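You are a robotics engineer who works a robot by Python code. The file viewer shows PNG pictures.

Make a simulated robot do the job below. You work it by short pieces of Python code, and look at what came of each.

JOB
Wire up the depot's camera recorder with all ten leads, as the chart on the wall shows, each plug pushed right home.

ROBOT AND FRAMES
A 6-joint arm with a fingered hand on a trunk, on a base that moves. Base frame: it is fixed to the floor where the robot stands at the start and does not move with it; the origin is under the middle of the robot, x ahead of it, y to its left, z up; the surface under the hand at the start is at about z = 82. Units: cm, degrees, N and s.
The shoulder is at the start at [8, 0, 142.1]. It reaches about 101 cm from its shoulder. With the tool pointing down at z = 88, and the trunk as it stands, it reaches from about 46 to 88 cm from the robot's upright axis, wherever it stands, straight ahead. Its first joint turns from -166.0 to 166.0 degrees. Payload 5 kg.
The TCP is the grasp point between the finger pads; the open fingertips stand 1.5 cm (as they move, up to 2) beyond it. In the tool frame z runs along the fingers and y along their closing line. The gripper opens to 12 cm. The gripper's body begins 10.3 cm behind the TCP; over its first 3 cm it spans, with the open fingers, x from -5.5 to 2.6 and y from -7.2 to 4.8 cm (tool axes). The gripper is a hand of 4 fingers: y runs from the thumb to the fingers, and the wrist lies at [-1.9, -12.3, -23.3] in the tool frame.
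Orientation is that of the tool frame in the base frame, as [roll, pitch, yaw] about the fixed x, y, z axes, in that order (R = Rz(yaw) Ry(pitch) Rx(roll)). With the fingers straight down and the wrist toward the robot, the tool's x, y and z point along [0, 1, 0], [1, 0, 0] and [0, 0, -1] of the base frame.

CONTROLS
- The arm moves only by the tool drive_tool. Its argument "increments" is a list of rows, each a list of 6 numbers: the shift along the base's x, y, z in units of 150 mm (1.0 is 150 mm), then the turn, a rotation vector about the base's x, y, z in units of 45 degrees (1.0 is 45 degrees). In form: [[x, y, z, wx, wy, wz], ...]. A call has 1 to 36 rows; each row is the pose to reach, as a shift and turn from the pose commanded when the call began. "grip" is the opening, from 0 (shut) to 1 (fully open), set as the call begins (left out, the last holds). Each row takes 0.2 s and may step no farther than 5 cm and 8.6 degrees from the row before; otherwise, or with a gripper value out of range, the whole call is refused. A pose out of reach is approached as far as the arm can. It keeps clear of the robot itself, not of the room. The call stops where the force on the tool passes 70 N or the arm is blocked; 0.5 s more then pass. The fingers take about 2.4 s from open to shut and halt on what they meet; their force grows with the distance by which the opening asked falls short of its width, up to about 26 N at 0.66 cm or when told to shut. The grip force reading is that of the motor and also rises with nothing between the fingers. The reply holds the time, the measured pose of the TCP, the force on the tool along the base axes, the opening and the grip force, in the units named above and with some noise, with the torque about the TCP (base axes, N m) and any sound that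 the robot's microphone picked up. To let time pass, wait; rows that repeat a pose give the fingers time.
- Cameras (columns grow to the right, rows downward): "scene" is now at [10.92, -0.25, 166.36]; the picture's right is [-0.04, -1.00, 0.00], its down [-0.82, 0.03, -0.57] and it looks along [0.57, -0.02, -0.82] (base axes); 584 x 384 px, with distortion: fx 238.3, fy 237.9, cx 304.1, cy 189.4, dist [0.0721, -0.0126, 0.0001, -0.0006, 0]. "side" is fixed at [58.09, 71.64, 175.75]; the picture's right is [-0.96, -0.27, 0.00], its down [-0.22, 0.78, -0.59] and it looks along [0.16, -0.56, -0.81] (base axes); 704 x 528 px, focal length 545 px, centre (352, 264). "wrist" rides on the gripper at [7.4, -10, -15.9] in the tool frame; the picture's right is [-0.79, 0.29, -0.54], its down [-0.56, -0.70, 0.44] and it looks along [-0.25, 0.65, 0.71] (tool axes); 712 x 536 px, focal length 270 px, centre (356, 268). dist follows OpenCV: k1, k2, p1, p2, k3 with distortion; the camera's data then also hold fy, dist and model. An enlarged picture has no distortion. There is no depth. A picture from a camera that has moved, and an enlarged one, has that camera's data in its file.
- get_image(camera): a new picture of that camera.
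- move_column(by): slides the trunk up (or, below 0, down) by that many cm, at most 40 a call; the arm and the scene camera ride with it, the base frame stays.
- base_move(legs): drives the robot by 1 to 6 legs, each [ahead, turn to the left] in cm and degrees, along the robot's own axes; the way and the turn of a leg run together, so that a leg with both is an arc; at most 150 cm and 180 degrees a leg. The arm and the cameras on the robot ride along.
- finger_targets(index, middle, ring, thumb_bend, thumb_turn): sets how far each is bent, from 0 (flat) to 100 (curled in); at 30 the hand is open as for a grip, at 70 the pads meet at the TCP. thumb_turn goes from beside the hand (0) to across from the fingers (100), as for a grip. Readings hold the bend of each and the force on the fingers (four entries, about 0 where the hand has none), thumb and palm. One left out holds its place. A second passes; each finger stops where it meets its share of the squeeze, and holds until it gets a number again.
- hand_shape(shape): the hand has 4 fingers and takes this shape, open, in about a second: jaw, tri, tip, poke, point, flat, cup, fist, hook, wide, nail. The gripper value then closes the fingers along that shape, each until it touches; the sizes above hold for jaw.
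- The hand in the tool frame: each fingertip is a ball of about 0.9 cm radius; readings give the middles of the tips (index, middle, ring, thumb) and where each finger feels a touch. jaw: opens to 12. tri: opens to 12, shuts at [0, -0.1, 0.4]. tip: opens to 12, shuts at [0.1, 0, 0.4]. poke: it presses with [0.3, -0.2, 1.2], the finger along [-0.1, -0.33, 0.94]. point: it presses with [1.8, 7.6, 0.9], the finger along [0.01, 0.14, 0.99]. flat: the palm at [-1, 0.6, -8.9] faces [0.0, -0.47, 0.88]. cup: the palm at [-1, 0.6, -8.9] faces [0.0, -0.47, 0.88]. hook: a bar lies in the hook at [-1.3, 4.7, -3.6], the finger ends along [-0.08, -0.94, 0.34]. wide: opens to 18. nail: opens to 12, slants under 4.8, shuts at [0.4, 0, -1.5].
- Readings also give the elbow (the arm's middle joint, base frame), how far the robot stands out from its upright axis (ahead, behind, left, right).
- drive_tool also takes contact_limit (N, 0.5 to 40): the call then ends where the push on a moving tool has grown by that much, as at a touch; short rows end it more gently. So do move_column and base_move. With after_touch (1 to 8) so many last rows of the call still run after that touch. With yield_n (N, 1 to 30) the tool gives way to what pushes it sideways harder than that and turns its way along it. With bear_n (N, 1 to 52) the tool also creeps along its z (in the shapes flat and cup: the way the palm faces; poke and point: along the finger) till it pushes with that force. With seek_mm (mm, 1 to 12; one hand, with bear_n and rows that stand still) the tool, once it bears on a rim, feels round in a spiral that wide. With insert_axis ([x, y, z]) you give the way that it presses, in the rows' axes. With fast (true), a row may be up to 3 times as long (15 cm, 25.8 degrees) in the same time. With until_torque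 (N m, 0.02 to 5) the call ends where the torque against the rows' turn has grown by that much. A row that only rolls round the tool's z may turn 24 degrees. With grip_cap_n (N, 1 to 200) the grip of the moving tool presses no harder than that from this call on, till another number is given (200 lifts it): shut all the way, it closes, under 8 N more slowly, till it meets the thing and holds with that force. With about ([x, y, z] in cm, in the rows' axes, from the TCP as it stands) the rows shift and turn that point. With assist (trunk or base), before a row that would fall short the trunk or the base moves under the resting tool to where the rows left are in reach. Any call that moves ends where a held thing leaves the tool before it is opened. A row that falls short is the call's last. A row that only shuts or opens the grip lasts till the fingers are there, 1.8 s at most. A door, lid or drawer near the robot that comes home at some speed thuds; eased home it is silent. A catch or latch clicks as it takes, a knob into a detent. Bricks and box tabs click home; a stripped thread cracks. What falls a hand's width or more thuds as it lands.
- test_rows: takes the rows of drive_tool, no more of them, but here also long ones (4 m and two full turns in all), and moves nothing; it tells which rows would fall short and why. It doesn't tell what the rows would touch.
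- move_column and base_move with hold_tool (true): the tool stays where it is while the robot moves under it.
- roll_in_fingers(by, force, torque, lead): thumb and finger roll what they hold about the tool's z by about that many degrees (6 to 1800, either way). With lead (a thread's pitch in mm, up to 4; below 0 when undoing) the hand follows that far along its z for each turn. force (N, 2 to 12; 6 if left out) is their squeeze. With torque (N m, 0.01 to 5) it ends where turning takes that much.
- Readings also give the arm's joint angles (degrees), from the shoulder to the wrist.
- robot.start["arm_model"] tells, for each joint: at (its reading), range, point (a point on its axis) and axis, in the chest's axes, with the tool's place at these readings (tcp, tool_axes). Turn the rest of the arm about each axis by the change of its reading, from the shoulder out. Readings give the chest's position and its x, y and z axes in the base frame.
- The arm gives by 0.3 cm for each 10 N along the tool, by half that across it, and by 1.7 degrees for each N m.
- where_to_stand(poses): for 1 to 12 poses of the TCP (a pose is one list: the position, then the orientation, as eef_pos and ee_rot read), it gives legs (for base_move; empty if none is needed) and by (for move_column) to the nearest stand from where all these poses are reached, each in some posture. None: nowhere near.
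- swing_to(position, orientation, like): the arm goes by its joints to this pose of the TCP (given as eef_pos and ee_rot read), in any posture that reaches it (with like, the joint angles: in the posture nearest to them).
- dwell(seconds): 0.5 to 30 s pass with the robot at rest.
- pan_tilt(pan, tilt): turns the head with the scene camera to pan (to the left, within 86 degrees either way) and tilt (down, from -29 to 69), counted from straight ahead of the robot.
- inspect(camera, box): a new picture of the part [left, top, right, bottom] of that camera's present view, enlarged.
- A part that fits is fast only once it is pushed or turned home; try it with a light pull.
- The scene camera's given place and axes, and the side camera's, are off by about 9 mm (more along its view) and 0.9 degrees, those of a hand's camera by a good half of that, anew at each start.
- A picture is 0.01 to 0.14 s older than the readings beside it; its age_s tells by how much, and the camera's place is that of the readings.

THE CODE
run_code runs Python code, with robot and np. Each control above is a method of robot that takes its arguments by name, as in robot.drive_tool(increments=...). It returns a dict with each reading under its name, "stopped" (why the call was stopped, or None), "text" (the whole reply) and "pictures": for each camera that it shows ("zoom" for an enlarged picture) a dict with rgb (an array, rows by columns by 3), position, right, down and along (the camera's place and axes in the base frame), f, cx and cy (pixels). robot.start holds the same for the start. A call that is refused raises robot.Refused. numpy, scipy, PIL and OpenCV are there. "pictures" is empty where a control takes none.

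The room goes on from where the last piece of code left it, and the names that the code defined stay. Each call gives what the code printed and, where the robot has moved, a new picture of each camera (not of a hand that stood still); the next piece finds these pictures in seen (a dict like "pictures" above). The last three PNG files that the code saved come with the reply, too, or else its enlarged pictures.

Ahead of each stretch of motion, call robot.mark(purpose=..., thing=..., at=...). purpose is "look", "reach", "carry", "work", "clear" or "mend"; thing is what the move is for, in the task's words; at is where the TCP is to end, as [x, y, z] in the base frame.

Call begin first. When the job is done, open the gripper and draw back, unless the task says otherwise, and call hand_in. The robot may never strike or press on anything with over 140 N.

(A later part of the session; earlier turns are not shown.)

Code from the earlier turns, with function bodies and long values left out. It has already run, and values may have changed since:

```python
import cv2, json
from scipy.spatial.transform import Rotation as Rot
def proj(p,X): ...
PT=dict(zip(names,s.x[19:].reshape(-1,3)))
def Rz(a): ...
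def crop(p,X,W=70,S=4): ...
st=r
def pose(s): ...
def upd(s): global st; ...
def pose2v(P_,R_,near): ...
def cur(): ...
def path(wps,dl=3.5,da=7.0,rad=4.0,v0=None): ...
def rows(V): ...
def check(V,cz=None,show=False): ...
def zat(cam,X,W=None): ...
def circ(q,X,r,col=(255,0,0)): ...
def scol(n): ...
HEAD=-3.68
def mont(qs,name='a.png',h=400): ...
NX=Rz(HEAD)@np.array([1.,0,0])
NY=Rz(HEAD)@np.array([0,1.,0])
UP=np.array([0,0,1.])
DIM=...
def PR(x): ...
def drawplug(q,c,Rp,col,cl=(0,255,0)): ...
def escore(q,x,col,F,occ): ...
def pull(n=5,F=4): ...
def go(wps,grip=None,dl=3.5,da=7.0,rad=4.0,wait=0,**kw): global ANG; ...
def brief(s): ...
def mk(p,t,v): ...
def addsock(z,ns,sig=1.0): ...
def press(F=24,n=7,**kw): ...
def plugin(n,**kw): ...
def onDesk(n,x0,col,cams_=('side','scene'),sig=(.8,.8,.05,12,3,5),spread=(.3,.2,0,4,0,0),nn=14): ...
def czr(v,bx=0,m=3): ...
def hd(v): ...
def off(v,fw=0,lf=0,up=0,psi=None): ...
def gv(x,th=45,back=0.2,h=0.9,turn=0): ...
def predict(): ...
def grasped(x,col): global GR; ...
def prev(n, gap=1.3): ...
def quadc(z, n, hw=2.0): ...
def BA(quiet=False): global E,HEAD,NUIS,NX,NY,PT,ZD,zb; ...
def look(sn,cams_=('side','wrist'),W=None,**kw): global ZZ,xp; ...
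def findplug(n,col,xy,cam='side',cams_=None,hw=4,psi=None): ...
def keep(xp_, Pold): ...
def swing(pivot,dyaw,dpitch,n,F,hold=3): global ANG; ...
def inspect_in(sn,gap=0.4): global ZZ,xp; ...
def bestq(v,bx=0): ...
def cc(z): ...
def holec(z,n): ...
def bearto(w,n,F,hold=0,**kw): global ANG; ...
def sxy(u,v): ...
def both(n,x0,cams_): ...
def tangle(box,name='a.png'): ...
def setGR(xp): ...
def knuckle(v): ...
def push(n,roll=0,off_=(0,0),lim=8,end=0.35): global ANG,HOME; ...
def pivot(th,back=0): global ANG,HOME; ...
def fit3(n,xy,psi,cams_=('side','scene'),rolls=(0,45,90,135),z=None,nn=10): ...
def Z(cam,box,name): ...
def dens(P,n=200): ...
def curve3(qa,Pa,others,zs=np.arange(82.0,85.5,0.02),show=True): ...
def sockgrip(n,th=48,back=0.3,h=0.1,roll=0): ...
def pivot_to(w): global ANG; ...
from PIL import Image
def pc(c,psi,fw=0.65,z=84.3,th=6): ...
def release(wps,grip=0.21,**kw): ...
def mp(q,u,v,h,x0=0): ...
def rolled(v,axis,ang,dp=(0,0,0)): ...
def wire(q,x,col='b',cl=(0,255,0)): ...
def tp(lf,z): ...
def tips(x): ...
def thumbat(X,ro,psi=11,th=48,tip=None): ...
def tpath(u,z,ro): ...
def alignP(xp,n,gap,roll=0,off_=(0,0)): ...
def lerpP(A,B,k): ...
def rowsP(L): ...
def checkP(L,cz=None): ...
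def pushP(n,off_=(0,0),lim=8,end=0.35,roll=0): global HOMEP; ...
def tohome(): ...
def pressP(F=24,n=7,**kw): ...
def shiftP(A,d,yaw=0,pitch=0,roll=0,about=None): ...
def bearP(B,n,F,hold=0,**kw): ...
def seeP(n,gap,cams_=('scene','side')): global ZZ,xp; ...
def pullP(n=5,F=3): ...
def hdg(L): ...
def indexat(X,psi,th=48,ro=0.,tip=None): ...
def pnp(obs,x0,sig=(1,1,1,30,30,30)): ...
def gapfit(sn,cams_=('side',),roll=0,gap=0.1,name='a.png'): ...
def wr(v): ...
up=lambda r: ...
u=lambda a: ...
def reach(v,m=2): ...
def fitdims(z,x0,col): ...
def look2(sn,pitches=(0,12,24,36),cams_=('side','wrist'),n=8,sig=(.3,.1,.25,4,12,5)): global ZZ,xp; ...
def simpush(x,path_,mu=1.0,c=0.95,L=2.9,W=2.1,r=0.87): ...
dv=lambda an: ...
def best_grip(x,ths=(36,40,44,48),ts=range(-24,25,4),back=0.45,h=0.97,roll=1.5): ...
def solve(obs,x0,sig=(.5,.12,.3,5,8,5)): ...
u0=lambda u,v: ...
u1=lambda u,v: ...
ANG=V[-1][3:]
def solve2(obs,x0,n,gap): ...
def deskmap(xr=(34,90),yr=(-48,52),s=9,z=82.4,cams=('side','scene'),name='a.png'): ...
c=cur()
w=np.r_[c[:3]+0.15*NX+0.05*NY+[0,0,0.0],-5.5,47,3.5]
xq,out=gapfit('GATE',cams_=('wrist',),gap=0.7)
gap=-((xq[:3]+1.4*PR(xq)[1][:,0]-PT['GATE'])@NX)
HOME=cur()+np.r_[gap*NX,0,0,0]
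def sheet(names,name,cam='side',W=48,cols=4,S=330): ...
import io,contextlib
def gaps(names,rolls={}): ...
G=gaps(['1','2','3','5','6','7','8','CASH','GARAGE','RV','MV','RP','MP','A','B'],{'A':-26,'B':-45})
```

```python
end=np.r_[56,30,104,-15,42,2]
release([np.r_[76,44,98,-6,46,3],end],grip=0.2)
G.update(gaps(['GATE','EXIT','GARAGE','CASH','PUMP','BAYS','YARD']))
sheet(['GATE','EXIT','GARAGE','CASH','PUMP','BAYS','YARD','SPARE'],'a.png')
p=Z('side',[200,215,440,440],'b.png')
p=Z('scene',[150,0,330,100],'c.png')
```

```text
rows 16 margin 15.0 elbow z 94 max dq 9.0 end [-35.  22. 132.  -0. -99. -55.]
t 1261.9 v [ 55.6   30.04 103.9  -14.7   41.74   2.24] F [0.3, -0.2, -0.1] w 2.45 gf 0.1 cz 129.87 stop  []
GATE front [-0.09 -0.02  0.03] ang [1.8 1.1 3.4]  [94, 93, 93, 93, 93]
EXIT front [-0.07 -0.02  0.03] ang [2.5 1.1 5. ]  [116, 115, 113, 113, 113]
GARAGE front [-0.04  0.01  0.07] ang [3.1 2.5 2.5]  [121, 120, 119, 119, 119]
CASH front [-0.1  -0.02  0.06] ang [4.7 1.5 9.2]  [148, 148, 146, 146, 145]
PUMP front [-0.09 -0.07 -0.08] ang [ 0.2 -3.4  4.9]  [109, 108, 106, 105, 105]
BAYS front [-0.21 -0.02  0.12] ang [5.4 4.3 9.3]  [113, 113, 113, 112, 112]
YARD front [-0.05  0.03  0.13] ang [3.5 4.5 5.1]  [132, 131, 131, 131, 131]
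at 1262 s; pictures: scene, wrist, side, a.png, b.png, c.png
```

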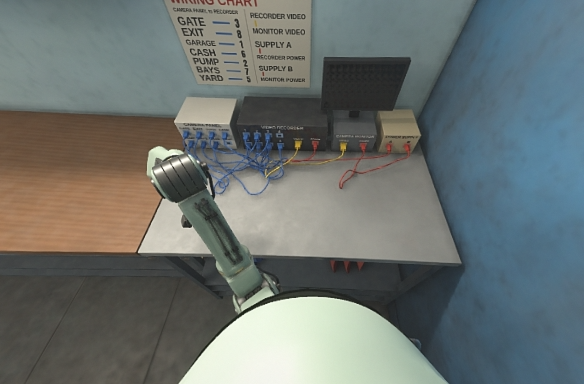

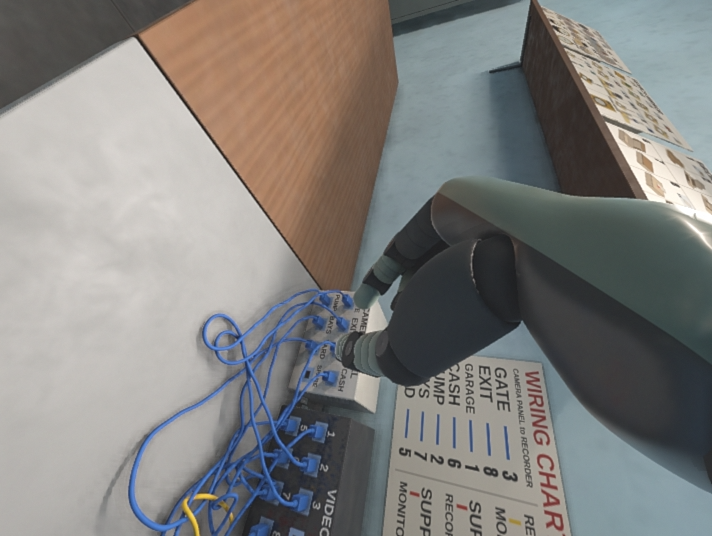

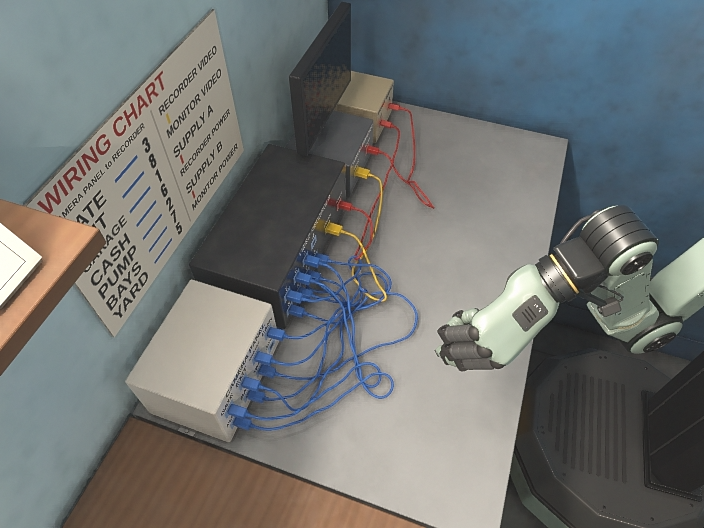

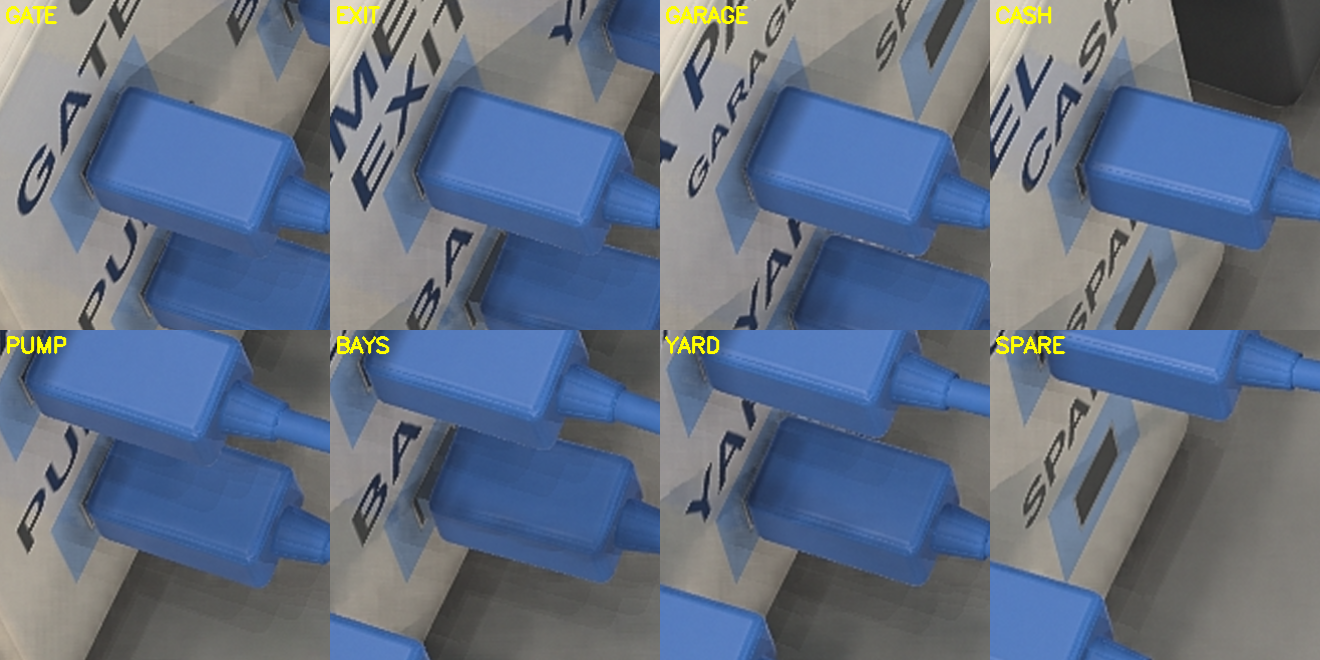

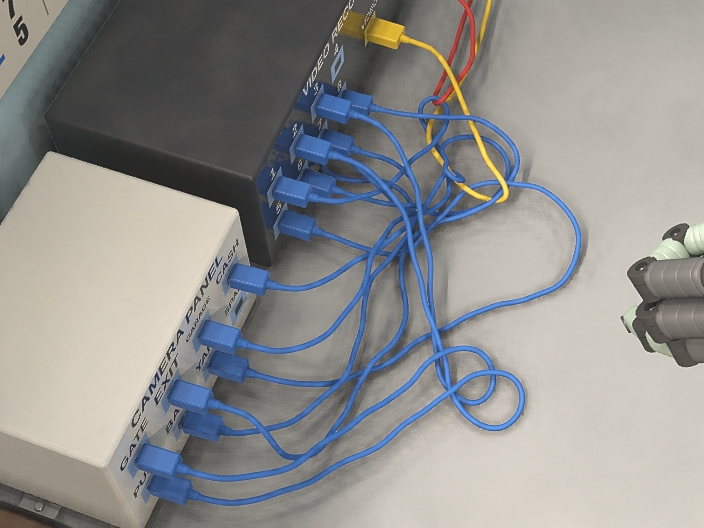

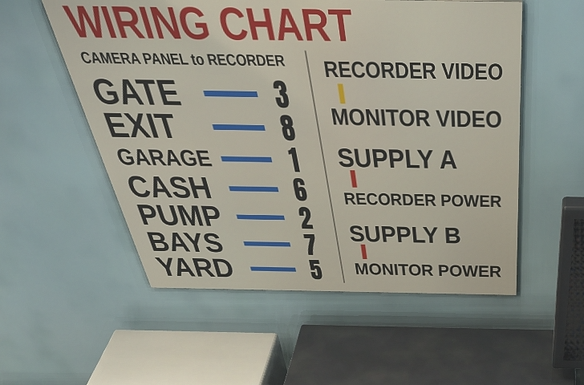

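```python
robot.mark(purpose='mend',thing='BAYS plug',at=[float(a) for a in PT['BAYS']-3*NX])
upd(robot.hand_shape(shape='point')); brief(st); print(st['fingertips'])
P_,R_=pose(st); T=np.array(st['fingertips'])
z=cc(zat('side',P_+R_@[0,3,-6],W=170))
for t in T: circ(z,P_+R_@t,0.9,(255,0,0))
circ(z,P_+R_@[1.8,7.6,0.9],0.1,(0,255,0))
Image.fromarray(z['rgb']).save('/tmp/a.png')
zs_=cc(zat('side',np.array([80,39,87]),W=110)); Image.fromarray(zs_['rgb']).save('/tmp/b.png')
zc_=cc(zat('scene',np.array([80,39,87]),W=60)); Image.fromarray(zc_['rgb']).save('/tmp/c.png')
```

```text
t 1263.5 v [ 55.64  30.04 103.9  -14.94  41.63   2.09] F [-0.6, 0.0, -0.2] w 0.0 gf 0.0 cz 129.87 stop  []
[[1.77, 7.69, -0.09], [-1.33, -1.03, -6.13], [-3.24, -1.23, -7.09], [2.34, 3.91, -3.28]]
at 1264 s; pictures: scene, wrist, side, a.png, b.png, c.png
```

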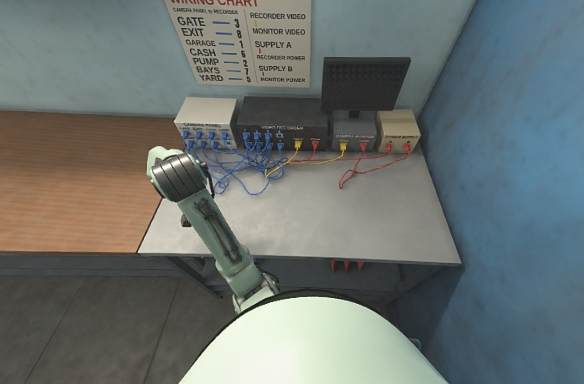

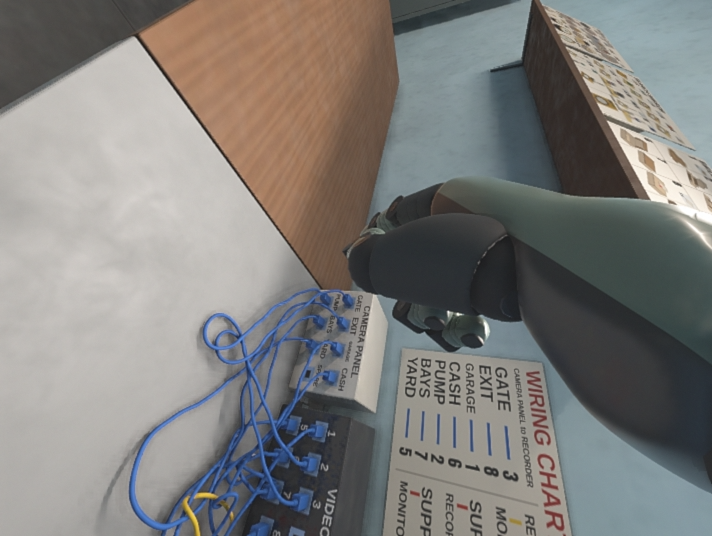

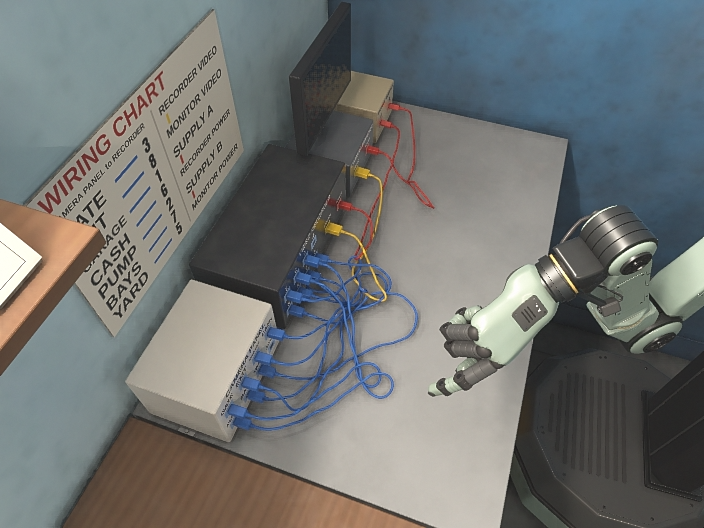

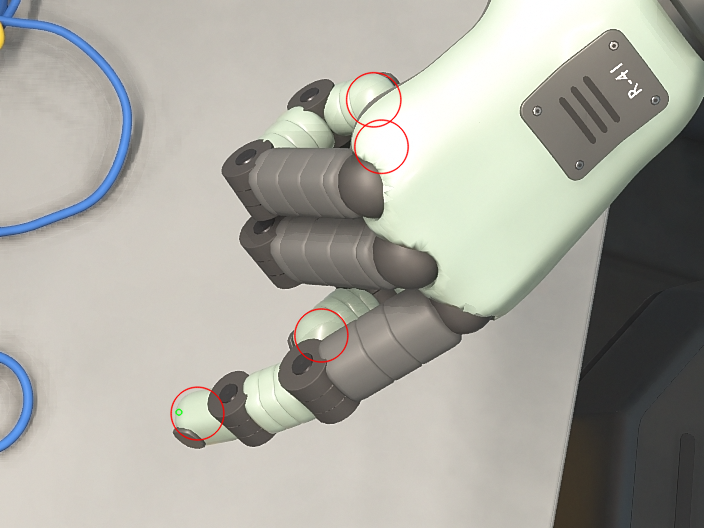

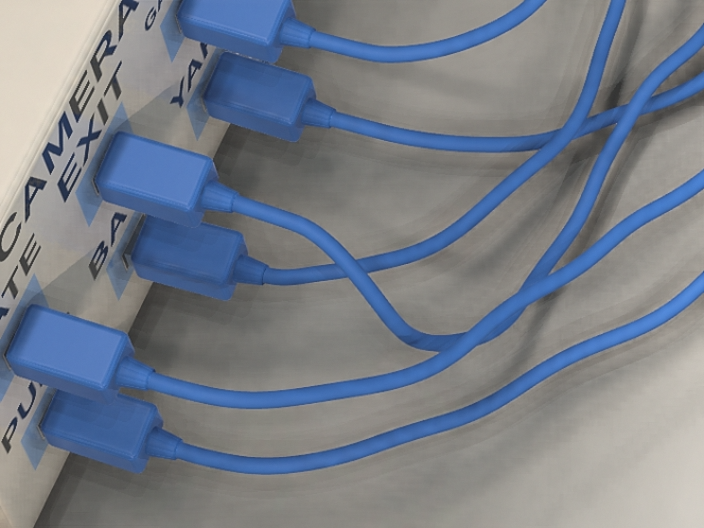

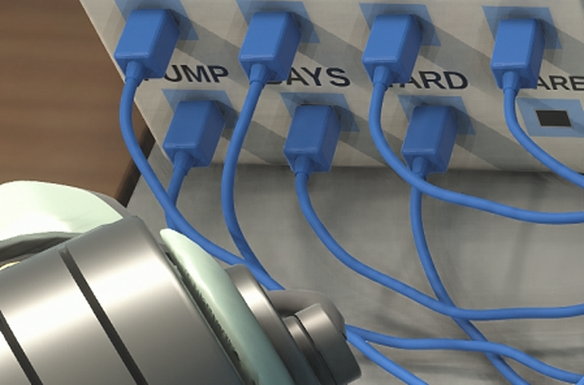

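```python
zz=np.arange(82.0,92,0.03)
print('EXIT'); cE=curve3(zs_,[(235,203),(285,218),(320,235),(365,290),(400,333),(450,345)],[(zc_,np.array([(250,90),(243,115),(235,140),(226,190),(235,235),(262,275),(300,305)]))],zs=zz)
print('BAYS'); cB=curve3(zs_,[(265,275),(330,272),(410,255),(470,218),(540,160)],[(zc_,np.array([(302,178),(306,205),(325,240),(370,275),(430,305),(490,314),(584,308)]))],zs=zz)
print('GARAGE'); cG=curve3(zs_,[(315,40),(380,55),(450,45),(520,15)],[(zc_,np.array([(379,95),(375,125),(385,158),(420,187),(480,205),(584,218)]))],zs=zz)
print('GATE'); cT=curve3(zs_,[(155,382),(240,400),(330,395),(420,372),(480,332)],[(zc_,np.array([(130,88),(126,120),(140,160),(175,220),(230,260),(280,290)]))],zs=zz)
upd(robot.finger_targets(index=0)); brief(st); print(st['fingertips']); print([l for l in st['text'].split('\n') if 'bend' in l])
P_,R_=pose(st); T=np.array(st['fingertips'])
z=cc(zat('side',P_+R_@[0,5,-6],W=200))
for t in T: circ(z,P_+R_@t,0.9,(255,0,0))
Image.fromarray(z['rgb']).save('/tmp/a.png')
```

```text
EXIT
(235, 203) [82.69 39.61 90.58] h 8.45 err 0.40
(285, 218) [81.28 39.66 90.61] h 8.48 err 0.00
(320, 235) [80.3  39.77 90.4 ] h 8.27 err 0.01
(365, 290) [78.97 40.4  89.11] h 6.98 err 0.01
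(400, 333) [78.07 40.65 87.4 ] h 5.27 err 0.01
(450, 345) [77.13 39.86 85.27] h 3.14 err 0.01
BAYS
(265, 275) [82.59 39.44 85.48] h 3.35 err 0.07
(330, 272) [80.89 38.92 85.6 ] h 3.47 err 0.01
(410, 255) [79.01 37.77 85.36] h 3.23 err 0.01
(470, 218) [77.46 36.9  86.89] h 4.76 err 0.00
(540, 160) [76.79 33.48 83.74] h 1.61 err 0.01
GARAGE
(315, 40) [82.39 34.58 90.37] h 8.24 err 0.29
(380, 55) [82.27 31.65 83.74] h 1.61 err 0.01
(450, 45) [79.69 32.16 86.83] h 4.70 err 0.00
(520, 15) [77.04 32.94 91.63] h 9.50 err 0.00
GATE
(155, 382) [82.93 44.6  90.4 ] h 8.27 err 0.18
(240, 400) [80.78 44.35 90.07] h 7.94 err 0.00
(330, 395) [78.82 43.35 89.29] h 7.16 err 0.00
(420, 372) [76.9  42.   88.84] h 6.71 err 0.01
(480, 332) [75.47 41.08 90.31] h 8.18 err 0.00
t 1264.8 v [ 55.65  30.06 103.89 -14.94  41.63   2.09] F [-0.5, -0.5, 0.3] w 6.12 gf 0.1 cz 129.87 stop  ['mean force: [0.06, -0.25, 0.0]']
[[1.5, 11.2, -2.61], [-1.32, -0.88, -6.68], [-3.29, -1.16, -7.4], [2.2, 3.73, -3.25]]
['bend: [2.0, 100.0, 100.0, 100.0, 87.0]']
at 1265 s; pictures: scene, wrist, side, a.png
```

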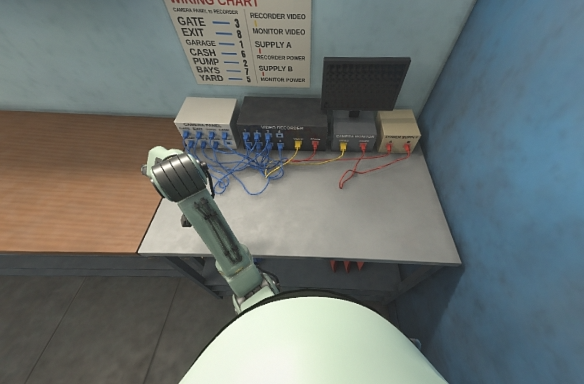

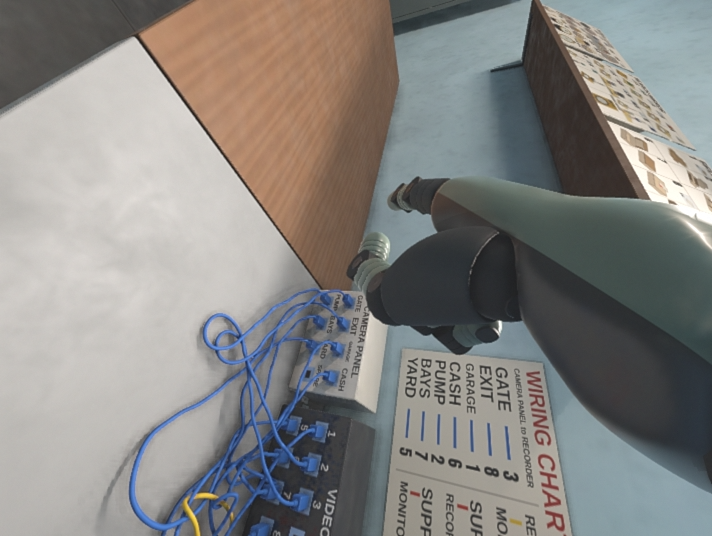

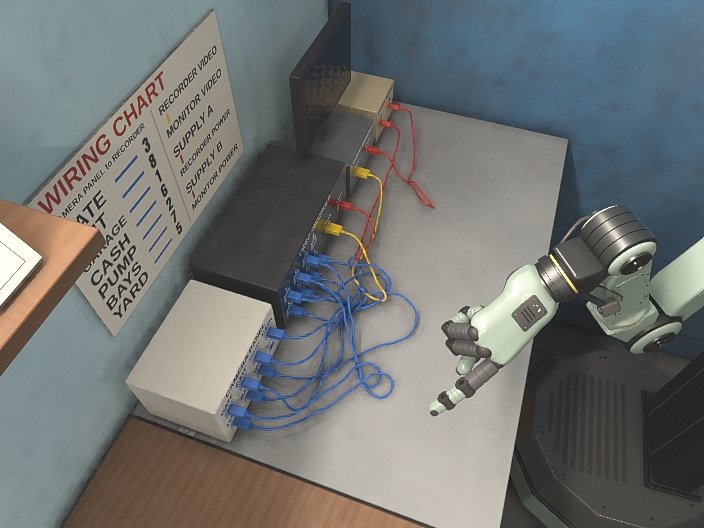

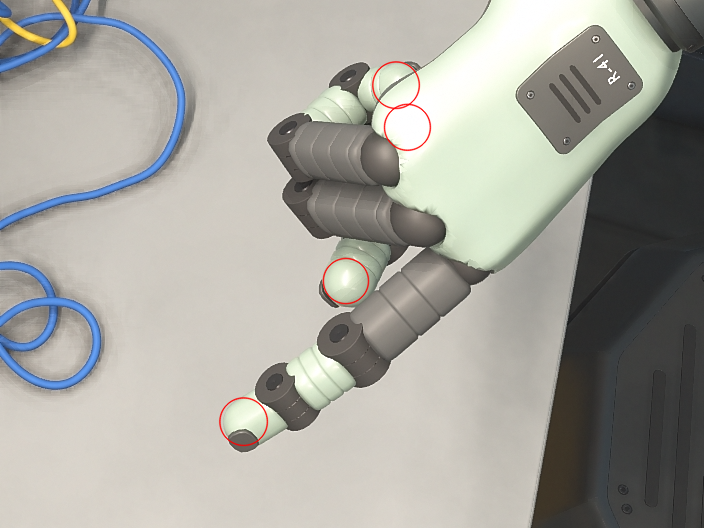

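```python
TIPI=np.array(st['fingertips'][0]); a_t=np.array([0,.745,.667]); a_t/=np.linalg.norm(a_t); n_t=np.array([0,-a_t[2],a_t[1]])
def probe(X,h,p,r=0):
    d=Rz(h)@np.array([np.cos(np.radians(p)),0,-np.sin(np.radians(p))]); n=Rot.from_rotvec(d*np.radians(r)).apply(Rz(h)@[0,-1,0])
    R_=np.array([np.cross(d,n),d,n]).T@np.array([[1,0,0],a_t,n_t]); return pose2v(np.array(X)-R_@TIPI,R_,ANG),d
xq=G['BAYS'][0]; c_,Rp=PR(xq); rear=c_-1.4*Rp[:,0]; print(rear)
Xs=rear-1.25*NX-0.55*NY+1.0*UP
for r in (0,-20,20,40):
    v1,d=probe(Xs,HEAD+15,40,r); v0,_=probe(Xs-9*d,HEAD+15,40,r)
    print(r,v1.round(1),czr(v1),czr(v0),wr(v1)); check(path([v0,v1]))
```

```text
[83.375 39.447 85.498]
0 [ 80.2  28.6  91.6 -29.2  60.8 -28.6] (118, 150) (121, 156) (array([ 60.8,  34.4, 109.2]), array([60.7, 30.4, 97.8]), array([83.3, 31.3, 93.5]))
rows 11 margin 16.5 elbow z 94 max dq 8.0 end [-33.  41.  68. -30. -67. -62.]
-20 [ 82.   30.1  94.1 -22.7  72.  -40.8] (117, 149) (120, 156) (array([ 60.5,  35.6, 109.1]), array([62.2, 28.9, 99.2]), array([84.3, 33.8, 95.2]))
rows 12 margin 16.2 elbow z 94 max dq 8.0 end [-34.  42.  67. -32. -64. -80.]
20 [ 78.   28.3  89.  -37.5  49.1 -17.7] (119, 150) (122, 156) (array([ 60.8,  33.3, 109. ]), array([59.5, 32.4, 97. ]), array([81.7, 29.7, 91.2]))
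rows 10 margin 16.8 elbow z 94 max dq 9.0 end [-32.  40.  70. -27. -71. -44.]
40 [ 75.7  29.1  86.6 -47.5  36.4  -8.7] (120, 151) (123, 156) (array([ 60.6,  32.2, 108.5]), array([58.9, 34.9, 96.8]), array([79.7, 29.1, 88.7]))
rows 10 margin 16.9 elbow z 94 max dq 8.0 end [-32.  39.  71. -23. -73. -27.]
at 1265 s; pictures: none, as the robot has not moved
```

```python
v1,d=probe(Xs,HEAD+15,40,0); v0,_=probe(Xs-8*d,HEAD+15,40,0); v05,_=probe(Xs-0.6*d,HEAD+15,40,0)
mk('mend','BAYS plug',v1)
upd(robot.finger_targets(thumb_bend=35)); print(st['fingertips'])
go([v0],rad=3)
go([v05],dl=2.5,contact_limit=2.5)
def tipnow():
    P_,R_=pose(st); return P_+R_@np.array(st['fingertips'][0])
print('tip rel rear',(Rz(HEAD).T@(tipnow()-rear)).round(2),st['finger forces'],st['fingertips'][0])
ks=[]
for cam,W_ in (('side',70),('wrist',119),('scene',50)):
    z=cc(zat(cam,rear,W=W_)); circ(z,tipnow(),0.9,(255,0,0)); drawplug(z,*PR(xq),'b'); ks.append(z)
mont(ks,h=380)
```

```text
[[1.49, 11.42, -2.98], [-1.32, -0.88, -6.68], [-3.29, -1.16, -7.4], [2.56, -4.49, 0.47]]
rows 8 margin 16.7 elbow z 94 max dq 8.0 end [-35.  36.  88. -29. -81. -67.]
t 1268.3 v [ 74.26  27.56  96.78 -29.33  61.06 -28.76] F [-0.3, -1.1, -1.3] w 16.8 gf 0.0 cz 129.87 stop  []
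rows 5 margin 36.1 elbow z 99 max dq 5.0 end [-33.  41.  70. -30. -69. -62.]
t 1271.7 v [ 79.75  28.36  92.13 -29.23  60.77 -28.47] F [0.0, -0.6, -0.4] w 16.83 gf 0.1 cz 129.87 stop  []
tip rel rear [-1.76 -0.48  1.56] [0.0, 0.0, 0.0, 0.0, 0.1, 0.0] [1.47, 11.43, -2.93]
at 1272 s; pictures: scene, wrist, side, a.png
```

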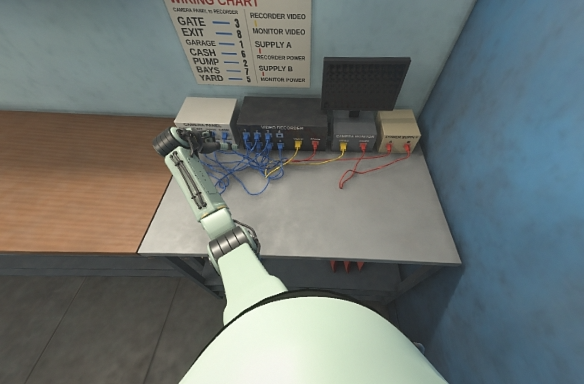

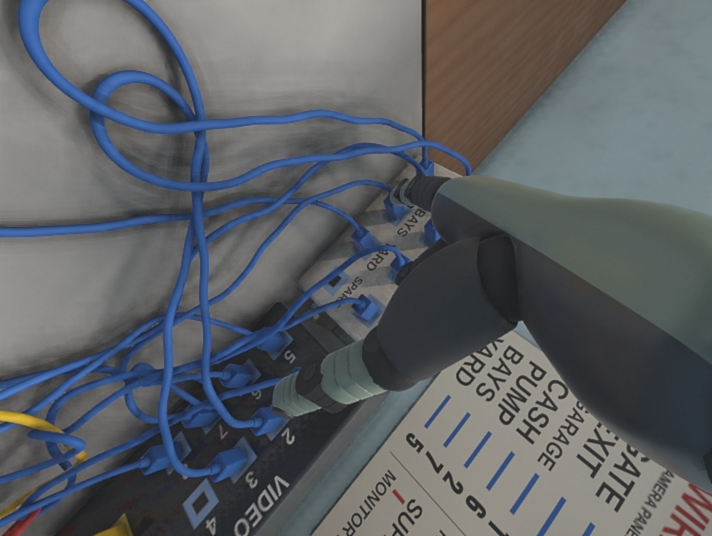

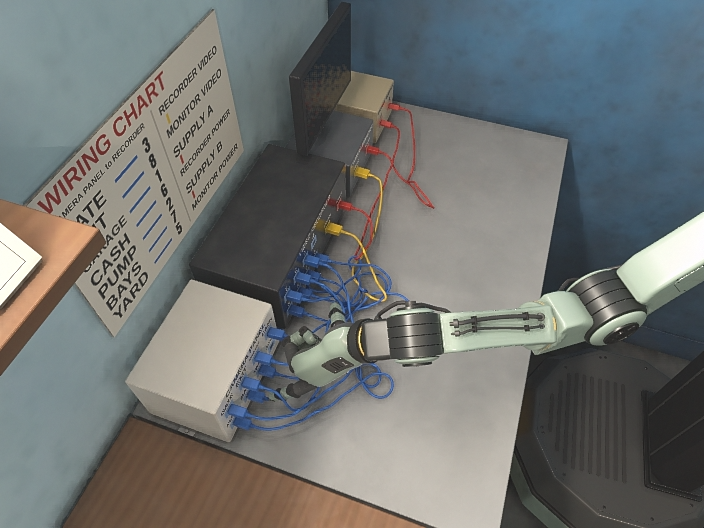

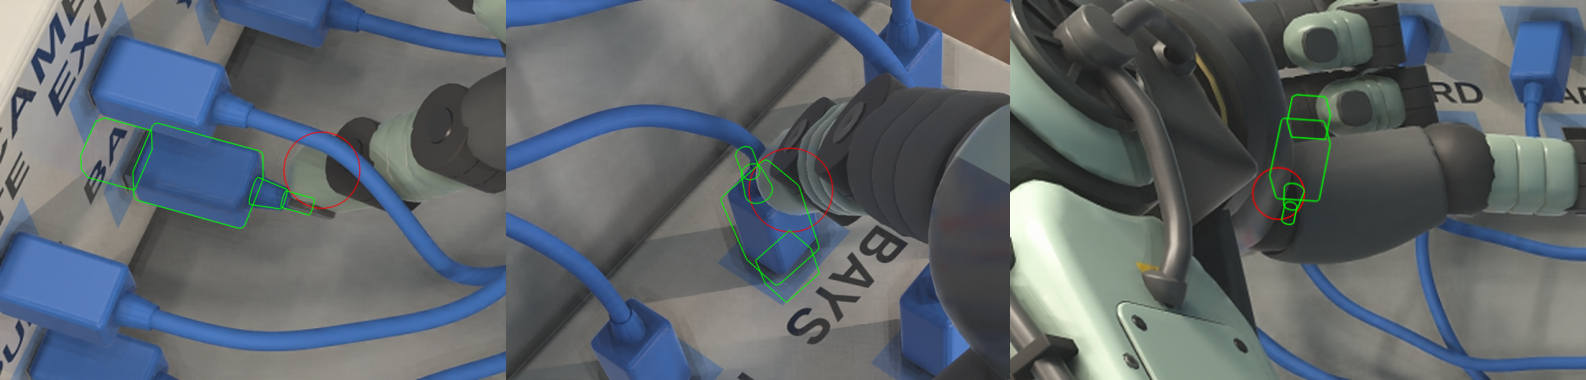

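```python
tgt=rear-1.1*NX-0.62*NY+0.98*UP
v=cur()+np.r_[tgt-tipnow(),0,0,0]
mk('work','BAYS plug',v+np.r_[0.5*NX,0,0,0])
go([v],dl=1.5,contact_limit=3)
print('tip rel rear',(Rz(HEAD).T@(tipnow()-rear)).round(2),st['finger forces'])
upd(robot.drive_tool(increments=[[0]*6]*8,bear_n=10,insert_axis=list(NX))); brief(st)
print('tip rel rear',(Rz(HEAD).T@(tipnow()-rear)).round(2),st['finger forces'],st['fingertips'][0],[l for l in st['text'].split('\n') if 'touch' in l])
G2=gaps(['BAYS','EXIT'])
ks=[]
for cam,W_ in (('side',70),('wrist',119)):
    z=cc(zat(cam,rear,W=W_)); circ(z,tipnow(),0.9,(255,0,0)); ks.append(z)
mont(ks,h=450)
```

```text
rows 2 margin 47.2 elbow z 102 max dq 1.0 end [-33.  41.  68. -29. -67. -62.]
t 1272.6 v [ 80.42  28.35  91.55 -29.04  60.59 -28.27] F [-1.1, -0.6, 0.2] w 16.88 gf 0.2 cz 129.87 stop  []
tip rel rear [-1.13 -0.37  0.97] [0.0, 0.0, 0.1, 0.0, 0.1, 0.0]
t 1274.2 v [ 81.05  28.44  91.42 -28.16  60.18 -28.15] F [-1.1, 1.2, 0.7] w 16.69 gf 0.4 cz 129.87 stop stopped in row 6: the held thing left the tool; the commanded pose is now the measured one ['mean force: [-1.52, 0.23, 0.67]']
tip rel rear [-0.59 -0.26  0.96] [1.0, 0.0, 0.0, 0.0, 0.0, 0.0] [1.42, 11.44, -2.89] ['touch: [[1.59, 12.23, -2.46], -, -, -]']
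BAYS front [-0.22 -0.    0.16] ang [5.9 6.  9.2]  [83, 82, 82, 81, 81]
EXIT front [-0.07 -0.01  0.05] ang [2.9 1.8 4.1]  [116, 114, 113, 113, 112]
at 1274 s; pictures: scene, wrist, side, a.png
```

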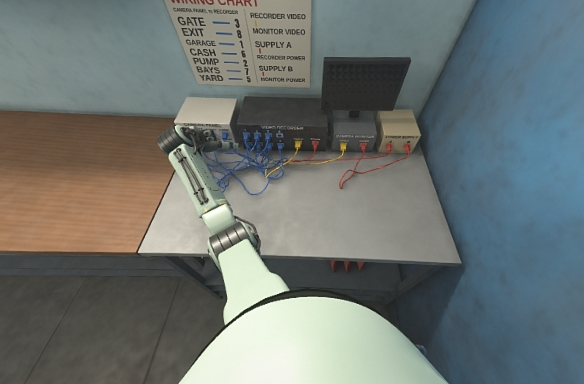

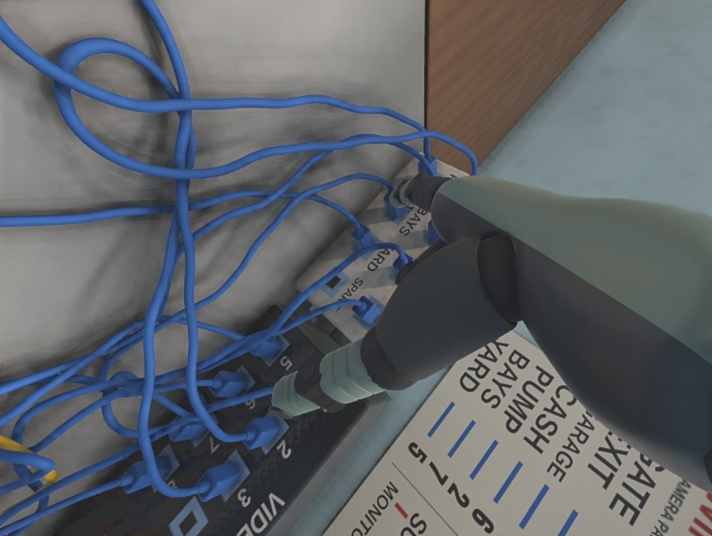

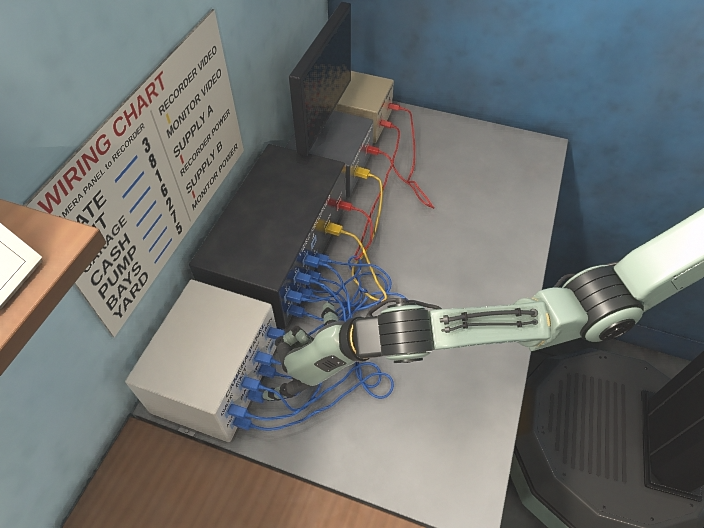

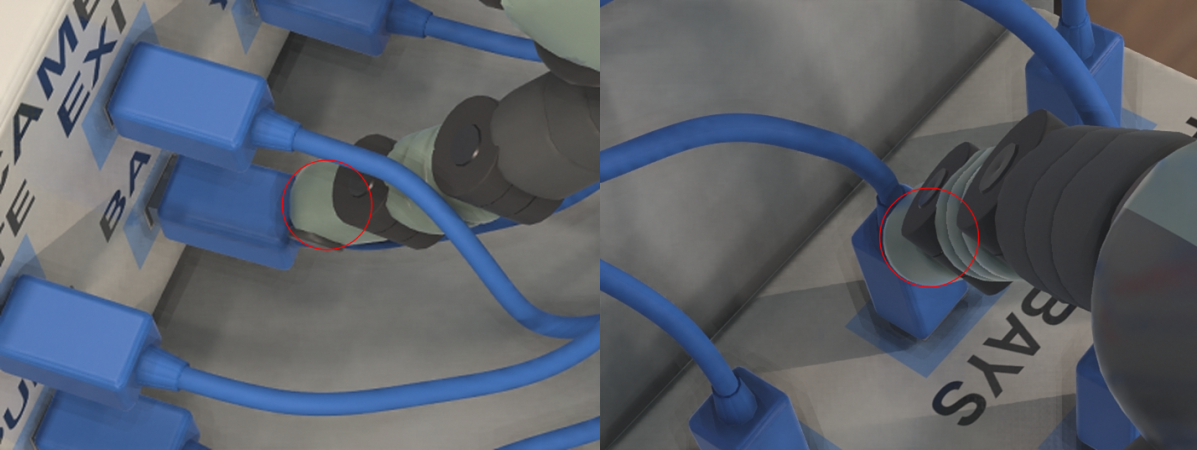

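```python
tgt=rear-0.95*NX-0.85*NY+0.8*UP
v=cur()+np.r_[tgt-tipnow(),0,0,0]
upd(robot.drive_tool(increments=rows([v,v]))); brief(st)
print('tip rel rear',(Rz(HEAD).T@(tipnow()-rear)).round(2),st['finger forces'])
upd(robot.drive_tool(increments=[[0]*6]*7,bear_n=10,insert_axis=list(NX))); brief(st)
print('tip rel rear',(Rz(HEAD).T@(tipnow()-rear)).round(2),st['finger forces'],st['fingertips'][0],[l for l in st['text'].split('\n') if 'touch' in l])
G2=gaps(['BAYS'])
ks=[]
for cam,W_ in (('side',70),('wrist',119)):
    z=cc(zat(cam,rear,W=W_)); circ(z,tipnow(),0.9,(255,0,0)); ks.append(z)
mont(ks,h=450)
```

```text
t 1275.1 v [ 80.79  27.81  91.46 -28.3   60.22 -28.04] F [-0.9, 0.7, 0.9] w 16.87 gf 0.3 cz 129.87 stop  []
tip rel rear [-0.89 -0.79  0.81] [1.6, 0.0, 0.0, 0.0, 0.0, 0.1]
t 1275.9 v [ 80.83  27.69  91.26 -28.46  60.32 -28.3 ] F [-0.3, -0.6, 0.0] w 17.01 gf 0.1 cz 129.87 stop stopped in row 2: the held thing left the tool; the commanded pose is now the measured one ['mean force: [0.89, 0.59, -0.23]']
tip rel rear [-0.78 -0.6   0.82] [0.6, 0.1, 0.0, 0.0, 0.0, 0.1] [1.34, 11.74, -3.22] ['touch: [[1.69, 12.71, -2.96], -, -, -]']
BAYS front [-0.2   0.05  0.15] ang [1.1 6.  5.5]  [114, 114, 114, 113, 113]
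at 1276 s; pictures: scene, wrist, side, a.png
```

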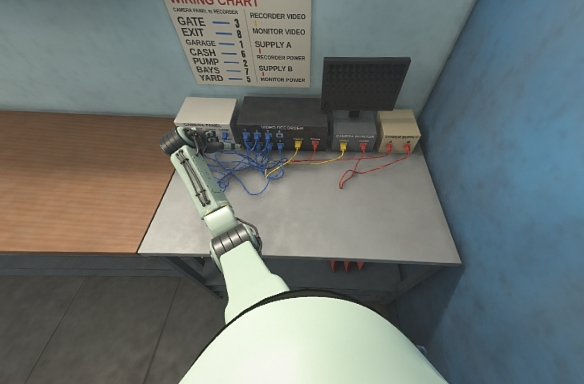

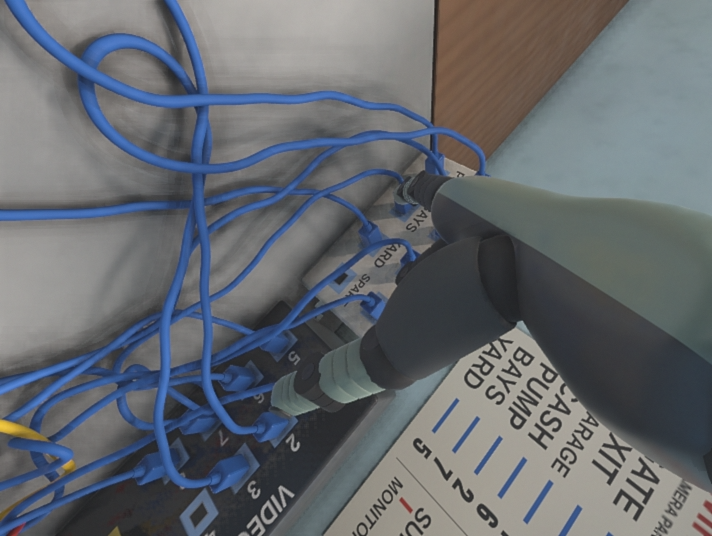

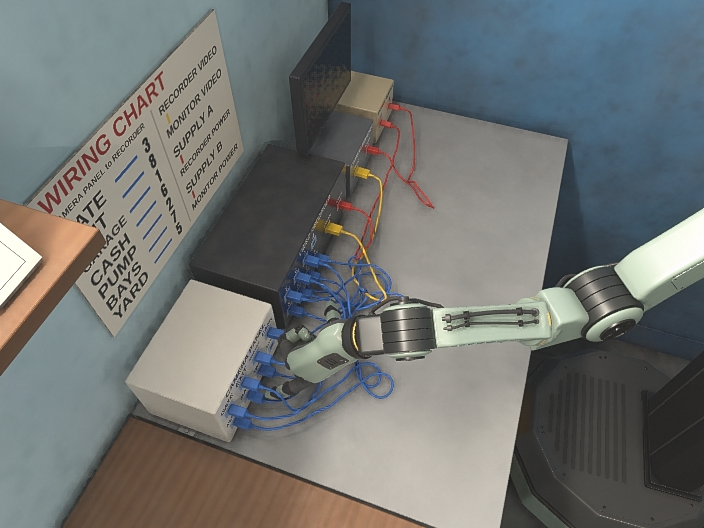

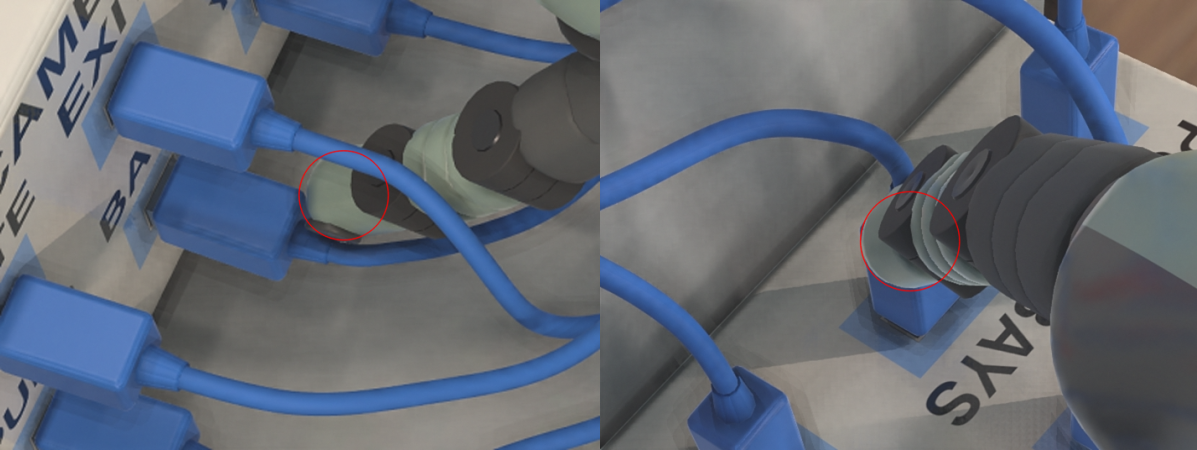

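```python
c=cur(); w=c+np.r_[0.75*NX+0.1*UP,0,0,0]
upd(robot.drive_tool(increments=rows(np.linspace(c,w,5)[1:]),contact_limit=10)); brief(st)
print('tip rel rear',(Rz(HEAD).T@(tipnow()-rear)).round(2),st['finger forces'],st['fingertips'][0],[l for l in st['text'].split('\n') if 'touch' in l])
G2=gaps(['BAYS'])
ks=[]
for cam,W_ in (('side',70),('wrist',119)):
    z=cc(zat(cam,rear,W=W_)); circ(z,tipnow(),0.9,(255,0,0)); ks.append(z)
mont(ks,h=450)
```

```text
t 1277.2 v [ 81.33  27.74  91.5  -27.46  59.85 -28.9 ] F [-6.1, -3.1, 1.0] w 17.13 gf 3.0 cz 129.91 stop  []
tip rel rear [-0.54 -0.49  0.75] [6.9, 0.1, 0.1, 0.1, 0.0, 0.0] [1.54, 11.87, -3.18] ['touch: [[0.98, 12.45, -3.11], -, -, -]']
BAYS front [-0.13  0.1   0.04] ang [-6.3  1.5  4.1]  [102, 102, 102, 101, 101]
at 1277 s; pictures: scene, wrist, side, a.png
```

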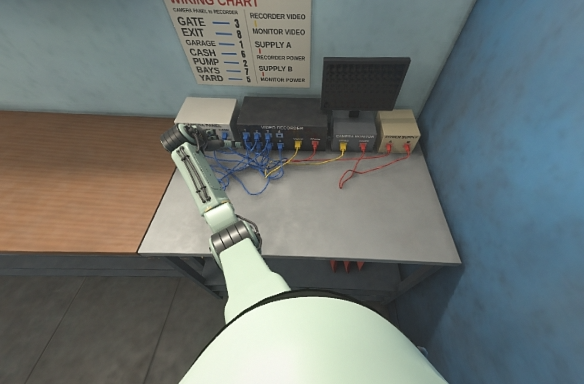

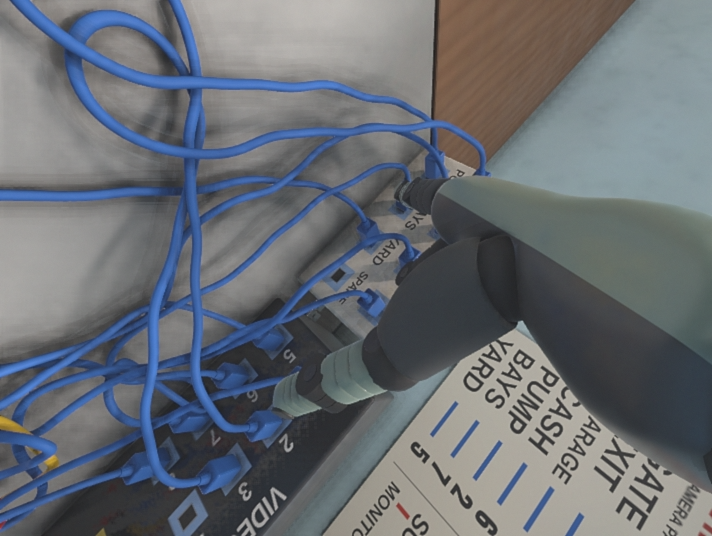

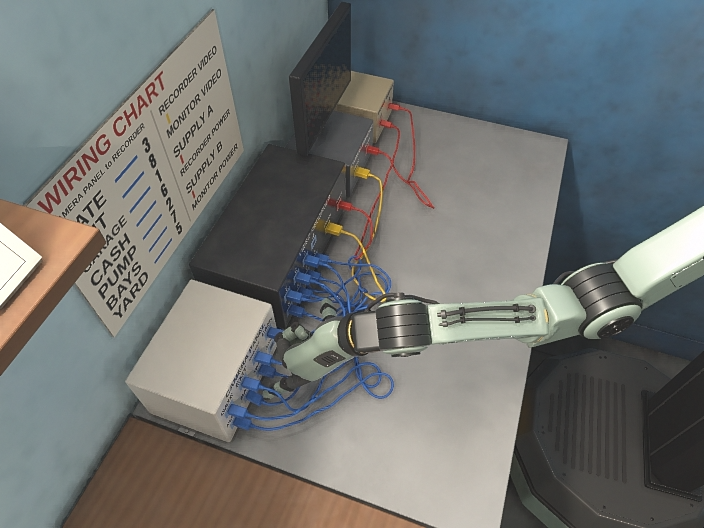

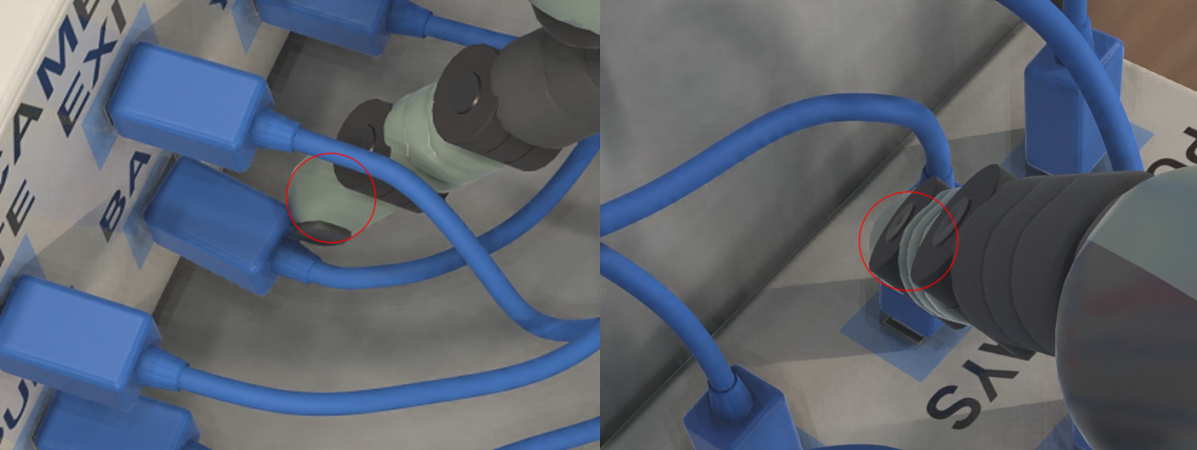

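```python
c=cur(); w=c+np.r_[0.45*NX-0.42*NY+0.03*UP,0,0,0]
upd(robot.drive_tool(increments=rows(np.linspace(c,w,4)[1:]),contact_limit=10)); brief(st)
print('tip rel rear',(Rz(HEAD).T@(tipnow()-rear)).round(2),st['finger forces'],st['fingertips'][0],[l for l in st['text'].split('\n') if 'touch' in l])
G2=gaps(['BAYS'])
ks=[]
for cam,W_ in (('side',70),('wrist',119)):
    z=cc(zat(cam,rear,W=W_)); circ(z,tipnow(),0.9,(255,0,0)); ks.append(z)
mont(ks,h=450)
```

```text
t 1278.5 v [ 81.81  27.07  91.38 -27.46  59.85 -28.9 ] F [-7.7, -5.4, 0.9] w 17.7 gf 4.3 cz 129.91 stop  []
tip rel rear [-0.55 -0.45  0.66] [9.2, 0.1, 0.0, 0.0, 0.1, 0.1] [1.73, 12.21, -3.95] ['touch: [[1.27, 13.0, -3.91], -, -, -]']
BAYS front [-0.13  0.13  0.08] ang [-8.8  3.1  3.9]  [92, 91, 91, 91, 91]
at 1278 s; pictures: scene, wrist, side, a.png
```

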